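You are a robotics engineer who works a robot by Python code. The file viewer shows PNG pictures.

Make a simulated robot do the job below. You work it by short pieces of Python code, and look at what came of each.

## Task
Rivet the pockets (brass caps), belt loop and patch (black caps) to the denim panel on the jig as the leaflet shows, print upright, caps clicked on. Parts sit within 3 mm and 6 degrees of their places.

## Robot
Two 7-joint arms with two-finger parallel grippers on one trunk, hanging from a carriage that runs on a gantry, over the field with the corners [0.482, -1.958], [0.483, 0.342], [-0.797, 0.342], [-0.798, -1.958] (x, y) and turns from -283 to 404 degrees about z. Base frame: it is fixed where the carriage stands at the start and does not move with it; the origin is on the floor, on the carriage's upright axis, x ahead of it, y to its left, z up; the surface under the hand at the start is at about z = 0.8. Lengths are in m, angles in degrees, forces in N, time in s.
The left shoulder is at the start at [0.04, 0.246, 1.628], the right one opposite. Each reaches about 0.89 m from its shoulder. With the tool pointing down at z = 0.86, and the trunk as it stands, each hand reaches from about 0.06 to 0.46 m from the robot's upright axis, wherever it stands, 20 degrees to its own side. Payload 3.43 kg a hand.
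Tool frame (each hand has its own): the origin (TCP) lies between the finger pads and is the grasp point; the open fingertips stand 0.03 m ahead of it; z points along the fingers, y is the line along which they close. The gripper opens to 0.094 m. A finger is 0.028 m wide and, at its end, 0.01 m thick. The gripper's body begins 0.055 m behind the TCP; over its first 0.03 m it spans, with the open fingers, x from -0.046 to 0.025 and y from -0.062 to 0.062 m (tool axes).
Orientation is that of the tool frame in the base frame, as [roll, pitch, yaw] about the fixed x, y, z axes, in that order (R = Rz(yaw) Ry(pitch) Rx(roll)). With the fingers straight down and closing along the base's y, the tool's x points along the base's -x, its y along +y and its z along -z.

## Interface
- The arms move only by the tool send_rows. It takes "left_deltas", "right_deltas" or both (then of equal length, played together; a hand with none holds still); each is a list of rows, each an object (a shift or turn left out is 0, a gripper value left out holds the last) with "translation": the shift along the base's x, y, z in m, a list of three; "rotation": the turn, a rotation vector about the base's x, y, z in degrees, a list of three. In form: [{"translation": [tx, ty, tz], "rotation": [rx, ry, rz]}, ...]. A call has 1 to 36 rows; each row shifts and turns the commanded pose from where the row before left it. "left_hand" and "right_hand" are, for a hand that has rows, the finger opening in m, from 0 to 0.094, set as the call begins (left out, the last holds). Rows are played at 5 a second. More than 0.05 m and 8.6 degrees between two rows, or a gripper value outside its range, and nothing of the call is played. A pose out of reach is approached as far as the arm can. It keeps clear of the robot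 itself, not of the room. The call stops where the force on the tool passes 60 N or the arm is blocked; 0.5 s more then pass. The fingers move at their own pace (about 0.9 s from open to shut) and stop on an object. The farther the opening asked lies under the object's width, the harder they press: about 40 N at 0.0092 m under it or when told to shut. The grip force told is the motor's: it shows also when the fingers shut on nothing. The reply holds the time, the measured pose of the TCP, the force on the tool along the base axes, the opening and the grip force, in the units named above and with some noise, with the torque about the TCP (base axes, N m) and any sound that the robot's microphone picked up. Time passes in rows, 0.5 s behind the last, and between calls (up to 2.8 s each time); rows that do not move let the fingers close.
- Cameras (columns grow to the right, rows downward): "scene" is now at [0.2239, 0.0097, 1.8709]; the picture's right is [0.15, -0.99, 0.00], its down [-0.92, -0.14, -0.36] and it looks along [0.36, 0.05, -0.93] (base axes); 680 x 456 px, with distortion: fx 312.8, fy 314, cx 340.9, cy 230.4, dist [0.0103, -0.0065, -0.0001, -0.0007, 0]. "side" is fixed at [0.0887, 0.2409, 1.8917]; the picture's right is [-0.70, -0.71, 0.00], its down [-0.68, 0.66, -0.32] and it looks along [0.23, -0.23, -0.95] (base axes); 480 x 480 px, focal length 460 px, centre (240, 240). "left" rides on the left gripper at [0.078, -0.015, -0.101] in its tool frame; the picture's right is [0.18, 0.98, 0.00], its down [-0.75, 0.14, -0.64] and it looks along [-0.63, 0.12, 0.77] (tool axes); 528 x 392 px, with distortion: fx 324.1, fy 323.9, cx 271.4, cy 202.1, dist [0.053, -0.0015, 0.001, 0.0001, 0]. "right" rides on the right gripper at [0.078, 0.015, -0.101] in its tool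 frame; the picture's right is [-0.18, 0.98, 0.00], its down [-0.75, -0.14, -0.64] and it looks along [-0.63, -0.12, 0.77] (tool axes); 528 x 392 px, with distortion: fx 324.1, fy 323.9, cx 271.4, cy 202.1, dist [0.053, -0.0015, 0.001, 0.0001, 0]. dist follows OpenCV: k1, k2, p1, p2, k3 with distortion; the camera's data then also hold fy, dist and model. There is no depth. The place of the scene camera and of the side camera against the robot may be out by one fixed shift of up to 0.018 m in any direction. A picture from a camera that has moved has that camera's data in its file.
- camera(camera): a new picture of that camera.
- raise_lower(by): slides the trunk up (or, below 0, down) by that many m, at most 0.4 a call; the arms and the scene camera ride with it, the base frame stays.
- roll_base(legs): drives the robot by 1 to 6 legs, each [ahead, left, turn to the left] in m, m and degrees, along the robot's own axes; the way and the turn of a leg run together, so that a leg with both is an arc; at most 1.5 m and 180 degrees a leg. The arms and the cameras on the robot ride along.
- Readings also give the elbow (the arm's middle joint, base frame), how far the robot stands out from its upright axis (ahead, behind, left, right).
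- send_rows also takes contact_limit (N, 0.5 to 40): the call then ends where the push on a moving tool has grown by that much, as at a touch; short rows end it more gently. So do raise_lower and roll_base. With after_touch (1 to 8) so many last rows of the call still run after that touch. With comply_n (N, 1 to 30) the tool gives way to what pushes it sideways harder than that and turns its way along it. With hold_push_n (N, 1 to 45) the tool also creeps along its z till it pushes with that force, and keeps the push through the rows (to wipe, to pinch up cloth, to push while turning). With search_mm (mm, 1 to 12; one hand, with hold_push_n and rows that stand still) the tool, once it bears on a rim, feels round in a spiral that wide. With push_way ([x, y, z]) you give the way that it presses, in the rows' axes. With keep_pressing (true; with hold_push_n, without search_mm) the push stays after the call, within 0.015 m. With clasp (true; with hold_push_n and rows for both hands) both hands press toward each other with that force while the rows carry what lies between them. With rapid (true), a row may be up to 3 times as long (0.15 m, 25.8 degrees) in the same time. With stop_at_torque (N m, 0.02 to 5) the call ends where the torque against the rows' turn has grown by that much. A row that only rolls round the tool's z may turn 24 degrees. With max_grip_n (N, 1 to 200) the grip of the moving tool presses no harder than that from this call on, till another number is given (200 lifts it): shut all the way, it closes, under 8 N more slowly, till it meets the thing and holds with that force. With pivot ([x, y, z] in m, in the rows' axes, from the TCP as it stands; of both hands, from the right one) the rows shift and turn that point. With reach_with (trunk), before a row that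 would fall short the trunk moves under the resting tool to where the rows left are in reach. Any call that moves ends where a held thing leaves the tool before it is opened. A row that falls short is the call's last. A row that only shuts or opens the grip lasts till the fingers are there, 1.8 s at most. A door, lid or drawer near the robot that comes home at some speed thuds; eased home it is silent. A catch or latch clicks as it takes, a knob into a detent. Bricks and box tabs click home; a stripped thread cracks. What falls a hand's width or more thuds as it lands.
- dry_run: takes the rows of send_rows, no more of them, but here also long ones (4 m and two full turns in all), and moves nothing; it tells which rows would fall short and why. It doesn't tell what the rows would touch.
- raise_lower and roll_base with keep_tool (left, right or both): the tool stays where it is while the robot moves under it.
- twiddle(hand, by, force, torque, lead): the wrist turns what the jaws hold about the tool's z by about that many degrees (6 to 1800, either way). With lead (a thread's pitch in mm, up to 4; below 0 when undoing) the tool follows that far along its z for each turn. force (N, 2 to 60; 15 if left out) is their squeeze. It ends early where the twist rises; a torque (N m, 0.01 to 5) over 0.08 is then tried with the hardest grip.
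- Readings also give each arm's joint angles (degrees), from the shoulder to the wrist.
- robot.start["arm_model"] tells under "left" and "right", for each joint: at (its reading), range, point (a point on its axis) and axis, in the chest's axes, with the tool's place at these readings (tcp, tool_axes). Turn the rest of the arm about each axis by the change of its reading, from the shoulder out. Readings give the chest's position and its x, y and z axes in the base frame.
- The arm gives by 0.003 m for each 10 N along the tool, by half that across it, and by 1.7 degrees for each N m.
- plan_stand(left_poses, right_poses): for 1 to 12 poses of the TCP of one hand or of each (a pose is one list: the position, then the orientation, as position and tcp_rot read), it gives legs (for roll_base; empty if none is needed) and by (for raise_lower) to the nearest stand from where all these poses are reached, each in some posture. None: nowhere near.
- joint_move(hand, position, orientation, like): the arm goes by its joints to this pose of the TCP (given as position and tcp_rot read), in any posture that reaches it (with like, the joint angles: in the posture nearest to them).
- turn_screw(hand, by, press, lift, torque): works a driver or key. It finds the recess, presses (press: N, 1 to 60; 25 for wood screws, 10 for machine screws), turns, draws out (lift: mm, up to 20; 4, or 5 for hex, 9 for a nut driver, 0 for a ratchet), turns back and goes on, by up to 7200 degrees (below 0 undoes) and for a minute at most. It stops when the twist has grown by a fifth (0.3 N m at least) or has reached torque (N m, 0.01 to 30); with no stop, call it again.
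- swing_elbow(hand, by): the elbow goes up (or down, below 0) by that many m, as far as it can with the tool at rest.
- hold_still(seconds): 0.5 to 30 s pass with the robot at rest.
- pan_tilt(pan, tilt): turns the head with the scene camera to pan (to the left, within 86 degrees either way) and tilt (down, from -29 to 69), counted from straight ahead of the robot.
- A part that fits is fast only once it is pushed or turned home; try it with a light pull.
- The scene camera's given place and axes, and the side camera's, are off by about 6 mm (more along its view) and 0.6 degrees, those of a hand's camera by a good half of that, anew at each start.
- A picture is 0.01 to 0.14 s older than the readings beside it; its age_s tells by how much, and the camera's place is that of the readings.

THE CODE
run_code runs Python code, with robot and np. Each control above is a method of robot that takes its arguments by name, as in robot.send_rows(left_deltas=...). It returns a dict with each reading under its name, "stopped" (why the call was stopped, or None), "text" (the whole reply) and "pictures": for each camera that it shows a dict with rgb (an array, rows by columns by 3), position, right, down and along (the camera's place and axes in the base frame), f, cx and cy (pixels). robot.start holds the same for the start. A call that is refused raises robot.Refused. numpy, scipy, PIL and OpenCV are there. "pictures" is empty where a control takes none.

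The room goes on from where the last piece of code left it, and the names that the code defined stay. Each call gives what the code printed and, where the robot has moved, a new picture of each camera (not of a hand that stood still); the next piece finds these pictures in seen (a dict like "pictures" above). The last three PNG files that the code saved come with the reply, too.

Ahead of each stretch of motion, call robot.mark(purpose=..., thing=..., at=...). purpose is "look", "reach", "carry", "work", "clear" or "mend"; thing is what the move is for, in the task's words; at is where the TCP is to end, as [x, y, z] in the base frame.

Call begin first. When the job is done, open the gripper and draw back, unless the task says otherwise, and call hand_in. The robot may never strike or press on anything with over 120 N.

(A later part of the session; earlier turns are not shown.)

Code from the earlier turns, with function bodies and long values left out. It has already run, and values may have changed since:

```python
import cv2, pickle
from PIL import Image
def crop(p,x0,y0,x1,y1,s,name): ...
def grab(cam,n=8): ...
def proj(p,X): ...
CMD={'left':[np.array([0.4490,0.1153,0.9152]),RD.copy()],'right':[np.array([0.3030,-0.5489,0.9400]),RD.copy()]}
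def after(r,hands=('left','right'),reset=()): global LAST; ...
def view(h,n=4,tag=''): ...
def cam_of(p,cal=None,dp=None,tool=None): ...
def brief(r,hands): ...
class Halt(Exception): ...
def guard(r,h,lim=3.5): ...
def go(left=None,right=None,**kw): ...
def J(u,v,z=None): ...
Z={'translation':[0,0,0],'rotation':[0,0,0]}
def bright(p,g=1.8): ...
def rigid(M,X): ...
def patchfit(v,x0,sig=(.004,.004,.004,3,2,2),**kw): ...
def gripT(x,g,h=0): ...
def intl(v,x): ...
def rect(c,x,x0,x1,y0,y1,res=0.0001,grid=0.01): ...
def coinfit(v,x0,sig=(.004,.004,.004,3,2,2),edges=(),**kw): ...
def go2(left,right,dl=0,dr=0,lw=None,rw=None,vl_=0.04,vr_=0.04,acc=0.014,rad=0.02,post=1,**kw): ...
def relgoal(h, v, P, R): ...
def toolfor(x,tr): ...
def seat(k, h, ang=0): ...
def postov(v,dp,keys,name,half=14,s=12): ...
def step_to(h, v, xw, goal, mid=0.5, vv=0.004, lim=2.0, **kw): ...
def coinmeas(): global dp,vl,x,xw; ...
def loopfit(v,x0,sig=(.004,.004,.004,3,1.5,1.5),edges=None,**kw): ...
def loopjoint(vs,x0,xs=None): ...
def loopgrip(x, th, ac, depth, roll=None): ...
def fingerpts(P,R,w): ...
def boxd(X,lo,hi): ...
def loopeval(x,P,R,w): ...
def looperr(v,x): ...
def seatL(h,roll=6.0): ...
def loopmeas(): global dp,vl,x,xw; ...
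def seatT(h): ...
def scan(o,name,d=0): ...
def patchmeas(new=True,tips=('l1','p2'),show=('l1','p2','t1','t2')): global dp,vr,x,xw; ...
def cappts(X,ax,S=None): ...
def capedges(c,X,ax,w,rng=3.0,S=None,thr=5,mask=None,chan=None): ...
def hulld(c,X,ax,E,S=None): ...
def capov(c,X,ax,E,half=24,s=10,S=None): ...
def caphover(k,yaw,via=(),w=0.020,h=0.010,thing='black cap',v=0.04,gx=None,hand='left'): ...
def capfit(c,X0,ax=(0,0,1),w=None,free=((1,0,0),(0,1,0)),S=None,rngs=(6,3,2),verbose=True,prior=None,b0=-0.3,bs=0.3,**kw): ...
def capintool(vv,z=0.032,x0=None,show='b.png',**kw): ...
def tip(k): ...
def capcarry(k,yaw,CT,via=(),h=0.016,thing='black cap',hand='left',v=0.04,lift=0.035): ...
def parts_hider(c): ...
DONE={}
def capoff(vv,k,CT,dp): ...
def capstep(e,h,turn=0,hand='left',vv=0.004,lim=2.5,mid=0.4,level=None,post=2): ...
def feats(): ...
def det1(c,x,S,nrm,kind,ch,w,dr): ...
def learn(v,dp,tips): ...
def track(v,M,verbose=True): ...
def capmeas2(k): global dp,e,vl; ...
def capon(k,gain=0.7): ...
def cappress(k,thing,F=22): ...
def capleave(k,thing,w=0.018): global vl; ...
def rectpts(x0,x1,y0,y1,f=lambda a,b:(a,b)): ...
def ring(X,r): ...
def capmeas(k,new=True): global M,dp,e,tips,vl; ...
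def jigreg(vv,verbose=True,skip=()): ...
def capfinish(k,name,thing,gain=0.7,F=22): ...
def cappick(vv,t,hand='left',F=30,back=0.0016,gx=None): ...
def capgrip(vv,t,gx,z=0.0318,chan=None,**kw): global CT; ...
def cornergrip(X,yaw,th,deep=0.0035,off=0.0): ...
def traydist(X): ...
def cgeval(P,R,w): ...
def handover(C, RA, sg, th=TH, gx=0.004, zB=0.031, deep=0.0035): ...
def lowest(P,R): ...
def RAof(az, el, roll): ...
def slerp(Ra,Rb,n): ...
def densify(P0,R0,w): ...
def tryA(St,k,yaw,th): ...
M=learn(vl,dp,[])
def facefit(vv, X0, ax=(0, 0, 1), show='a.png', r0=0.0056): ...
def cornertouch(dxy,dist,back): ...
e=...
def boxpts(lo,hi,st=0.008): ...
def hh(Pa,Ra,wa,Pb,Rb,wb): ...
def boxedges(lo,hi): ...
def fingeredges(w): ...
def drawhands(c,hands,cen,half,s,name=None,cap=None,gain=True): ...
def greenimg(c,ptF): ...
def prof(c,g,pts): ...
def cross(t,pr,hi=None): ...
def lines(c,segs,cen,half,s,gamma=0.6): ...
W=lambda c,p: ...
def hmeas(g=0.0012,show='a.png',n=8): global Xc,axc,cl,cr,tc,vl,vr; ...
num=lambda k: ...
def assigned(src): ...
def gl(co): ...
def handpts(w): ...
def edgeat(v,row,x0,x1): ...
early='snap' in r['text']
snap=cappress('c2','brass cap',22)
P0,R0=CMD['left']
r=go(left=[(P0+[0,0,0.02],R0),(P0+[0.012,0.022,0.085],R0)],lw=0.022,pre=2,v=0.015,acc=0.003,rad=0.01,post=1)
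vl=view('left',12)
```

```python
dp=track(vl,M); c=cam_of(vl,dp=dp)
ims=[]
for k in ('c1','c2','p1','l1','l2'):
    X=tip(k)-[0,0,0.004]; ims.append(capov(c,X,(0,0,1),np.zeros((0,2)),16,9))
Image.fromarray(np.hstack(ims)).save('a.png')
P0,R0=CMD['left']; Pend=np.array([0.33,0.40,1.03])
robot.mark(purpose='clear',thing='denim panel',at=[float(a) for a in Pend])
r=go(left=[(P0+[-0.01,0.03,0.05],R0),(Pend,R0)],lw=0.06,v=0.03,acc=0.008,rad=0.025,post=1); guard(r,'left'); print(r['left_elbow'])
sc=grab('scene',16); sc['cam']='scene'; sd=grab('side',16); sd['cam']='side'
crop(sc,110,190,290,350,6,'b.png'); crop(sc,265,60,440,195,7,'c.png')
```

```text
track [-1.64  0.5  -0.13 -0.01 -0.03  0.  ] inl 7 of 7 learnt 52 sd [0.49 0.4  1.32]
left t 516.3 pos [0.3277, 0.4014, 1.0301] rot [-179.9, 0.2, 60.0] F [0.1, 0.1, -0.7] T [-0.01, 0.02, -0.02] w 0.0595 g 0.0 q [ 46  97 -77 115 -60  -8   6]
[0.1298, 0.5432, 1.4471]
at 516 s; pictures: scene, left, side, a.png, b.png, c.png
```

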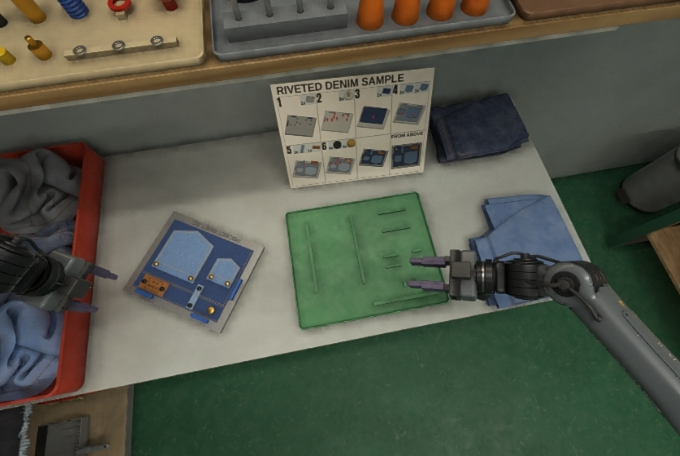

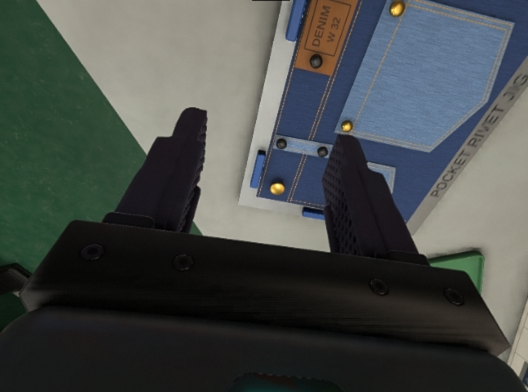

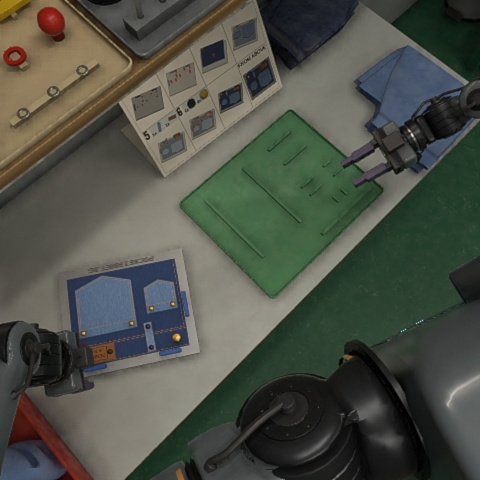

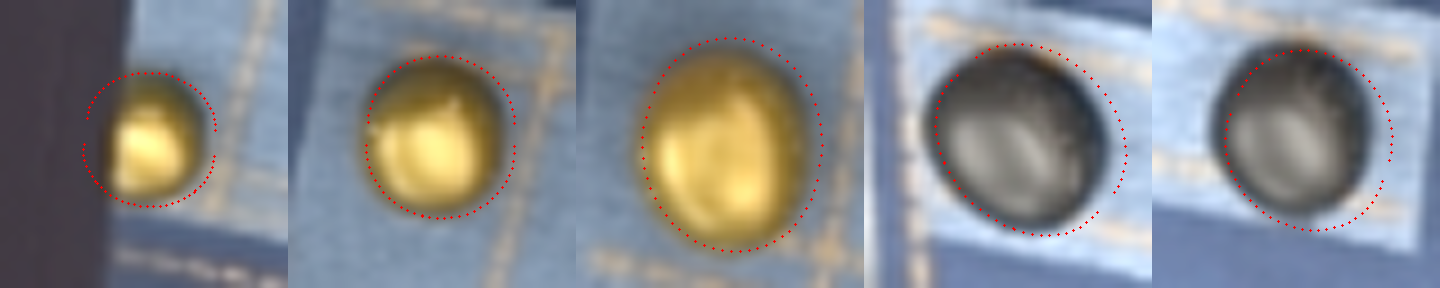

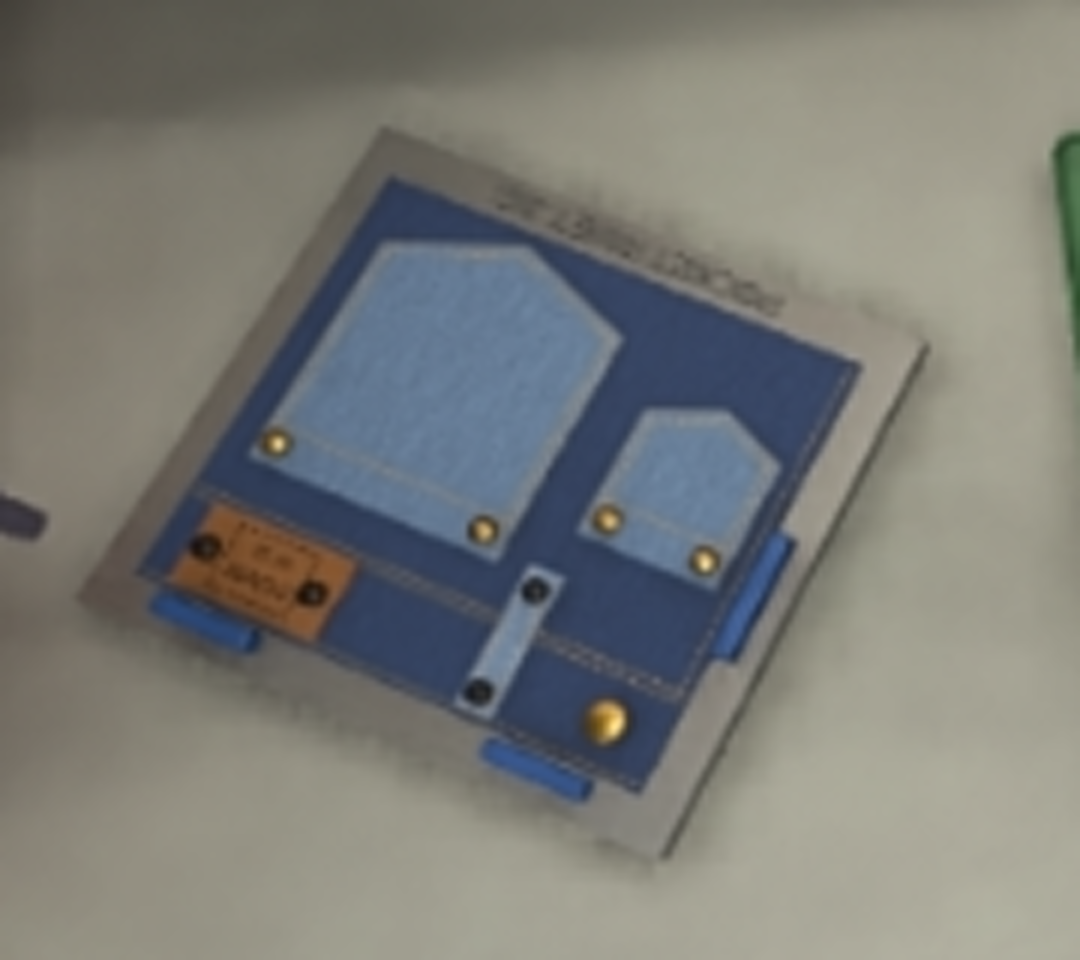

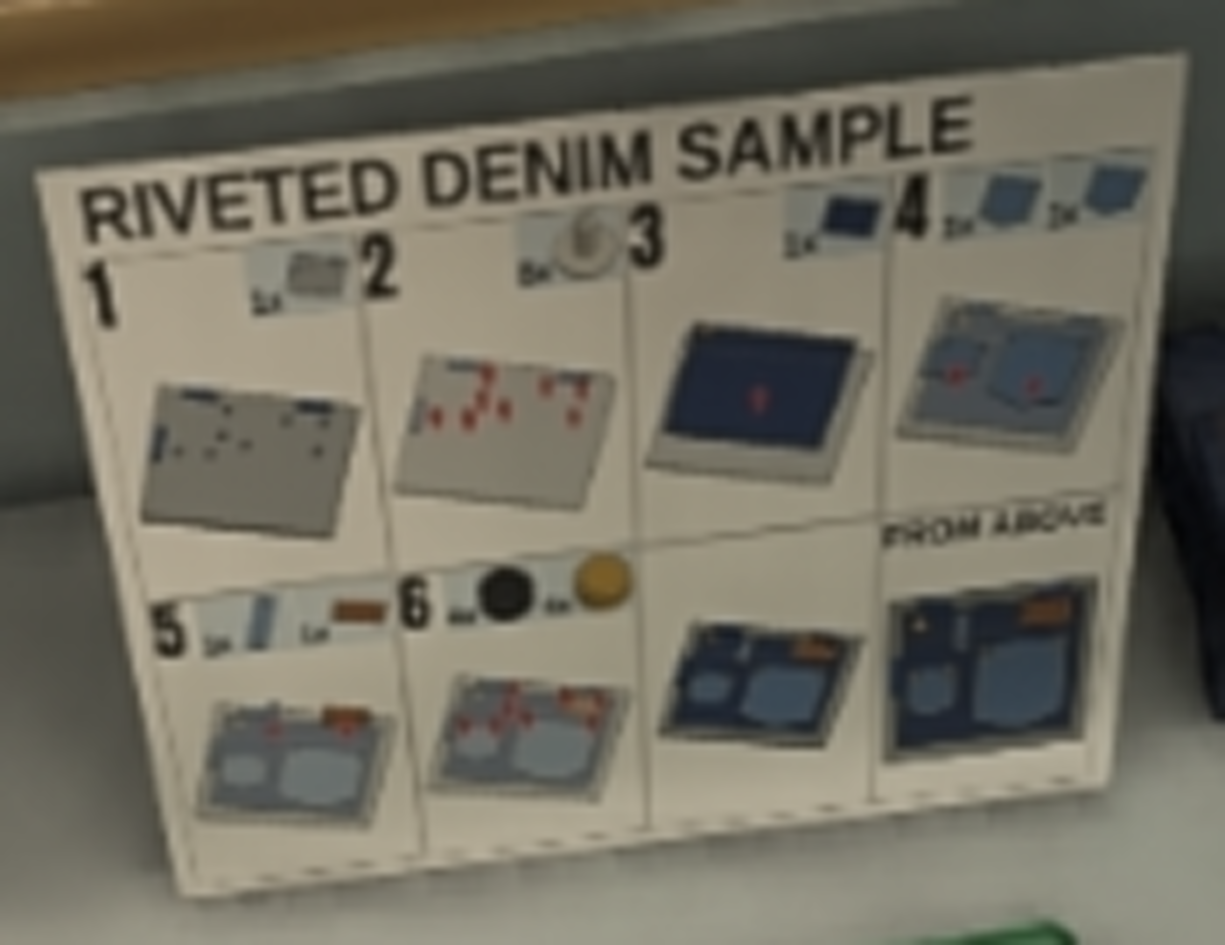

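```python
def jigtop(c,name,u0=-0.03,u1=0.27,v0=-0.23,v1=0.04,res=0.0003,z=0.8158):
    us=np.arange(u0,u1,res); vs=np.arange(v1,v0,-res); O=J(0,0,z); eu=J(1,0,z)-O; ev=J(0,1,z)-O
    G=O+us[None,:,None]*eu+vs[:,None,None]*ev; uv=proj(c,G.reshape(-1,3)).reshape(len(vs),len(us),2).astype(np.float32)
    im=cv2.remap(c['rgb'],uv[...,0],uv[...,1],cv2.INTER_CUBIC); im=(255*np.clip(im/200.,0,1)**0.8).astype(np.uint8); Image.fromarray(im).save(name)
O=J(0,0,0.8); eu=J(1,0,.8)-O; ev=J(0,1,.8)-O
uvs=np.array([[(tip(k)-O)@eu,(tip(k)-O)@ev] for k in DONE]); print(DONE,uvs)
b=dict(u0=uvs[:,0].min()-0.05,u1=uvs[:,0].max()+0.05,v0=uvs[:,1].min()-0.15,v1=uvs[:,1].max()+0.04)
jigtop(cam_of(sd),'a.png',**b); vl=view('left',12); jigtop(cam_of(vl),'b.png',**b); jigtop(cam_of(sc),'c.png',**b)
```

```text
{'t2': 'blk0', 't1': 'blk1', 'l1': 'blk2', 'l2': 'blk3', 'p1': 'br0', 'p2': 'br1', 'c1': 'br2', 'c2': 'br3'} [[ 0.2107  0.0775]
 [ 0.1549  0.0774]
 [ 0.0629  0.0874]
 [ 0.0629  0.0394]
 [ 0.0996  0.0254]
 [ 0.2097  0.0252]
 [-0.0001  0.0004]
 [ 0.0499  0.0004]]
at 516 s; pictures: a.png, b.png, c.png
```

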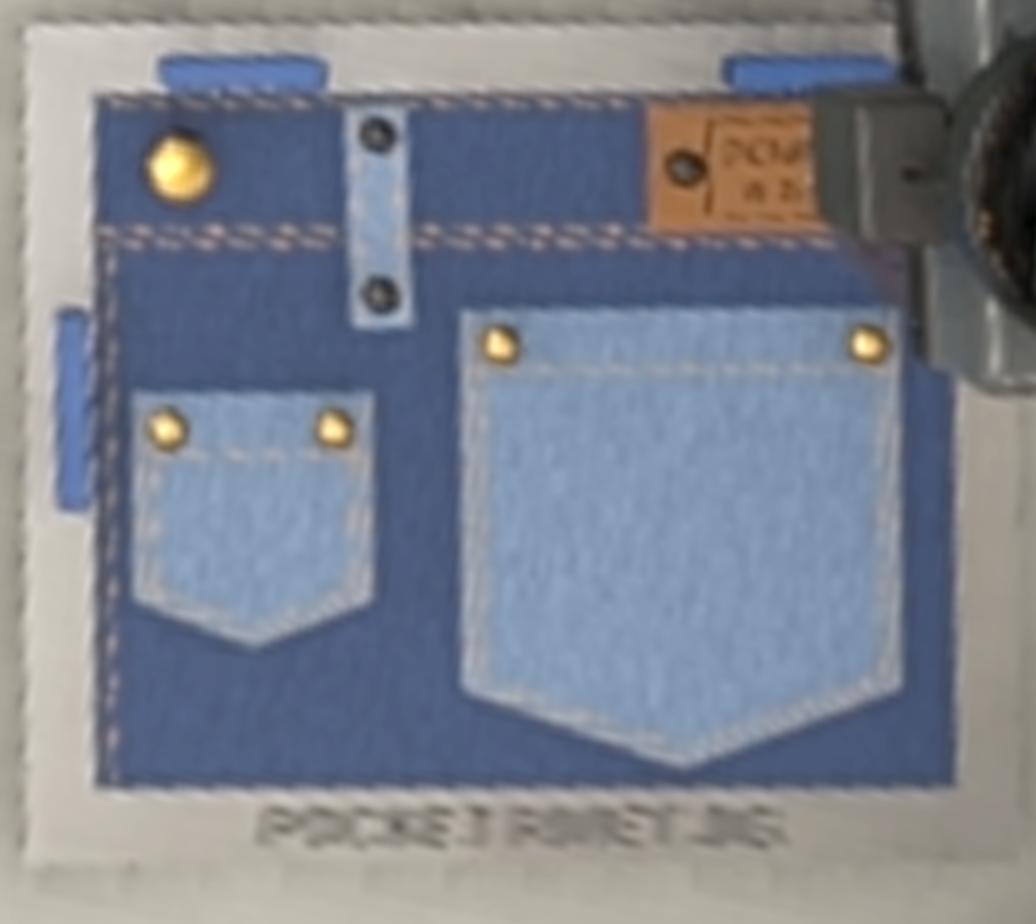

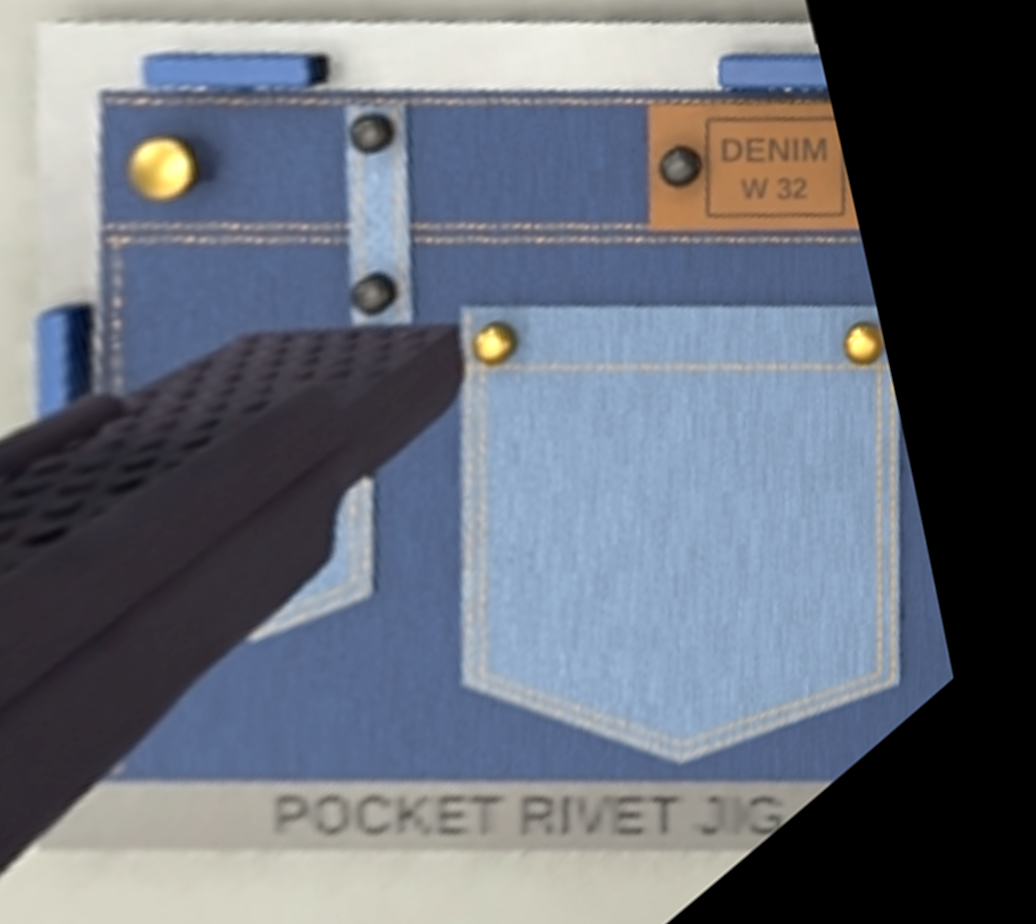

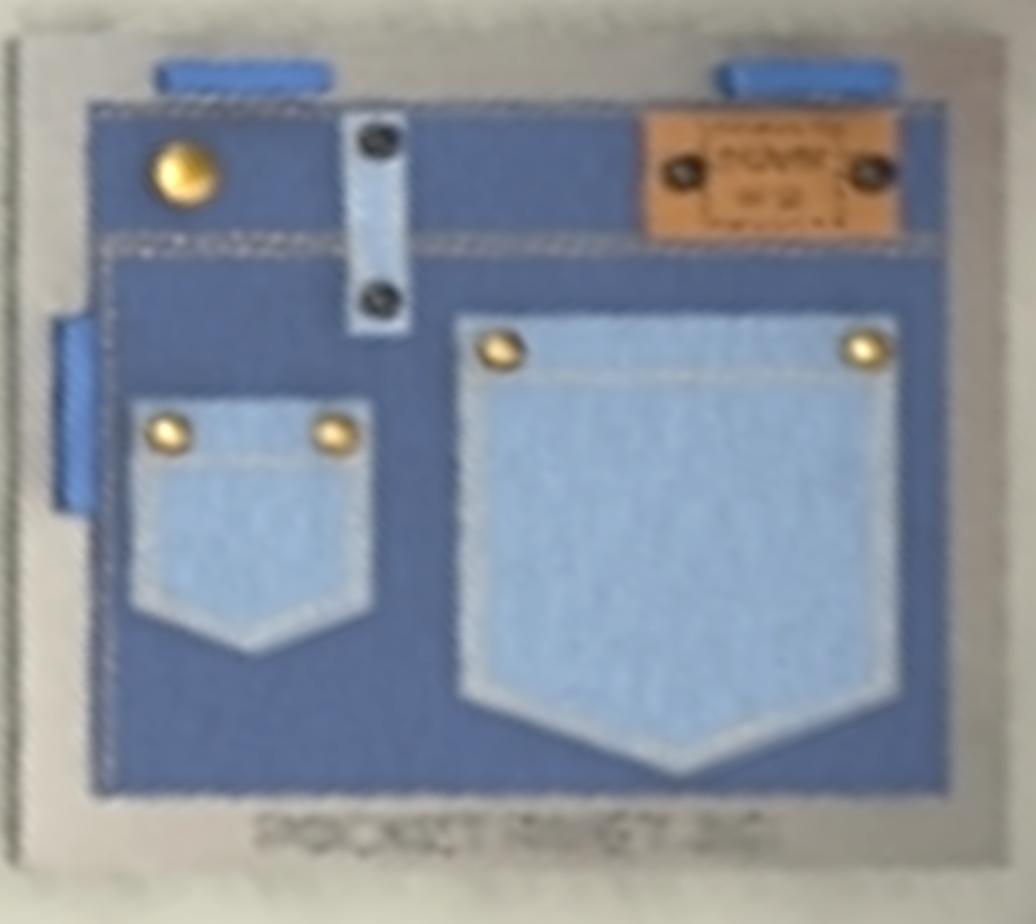

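Request:
hand_in()

```text
Handed in.
```

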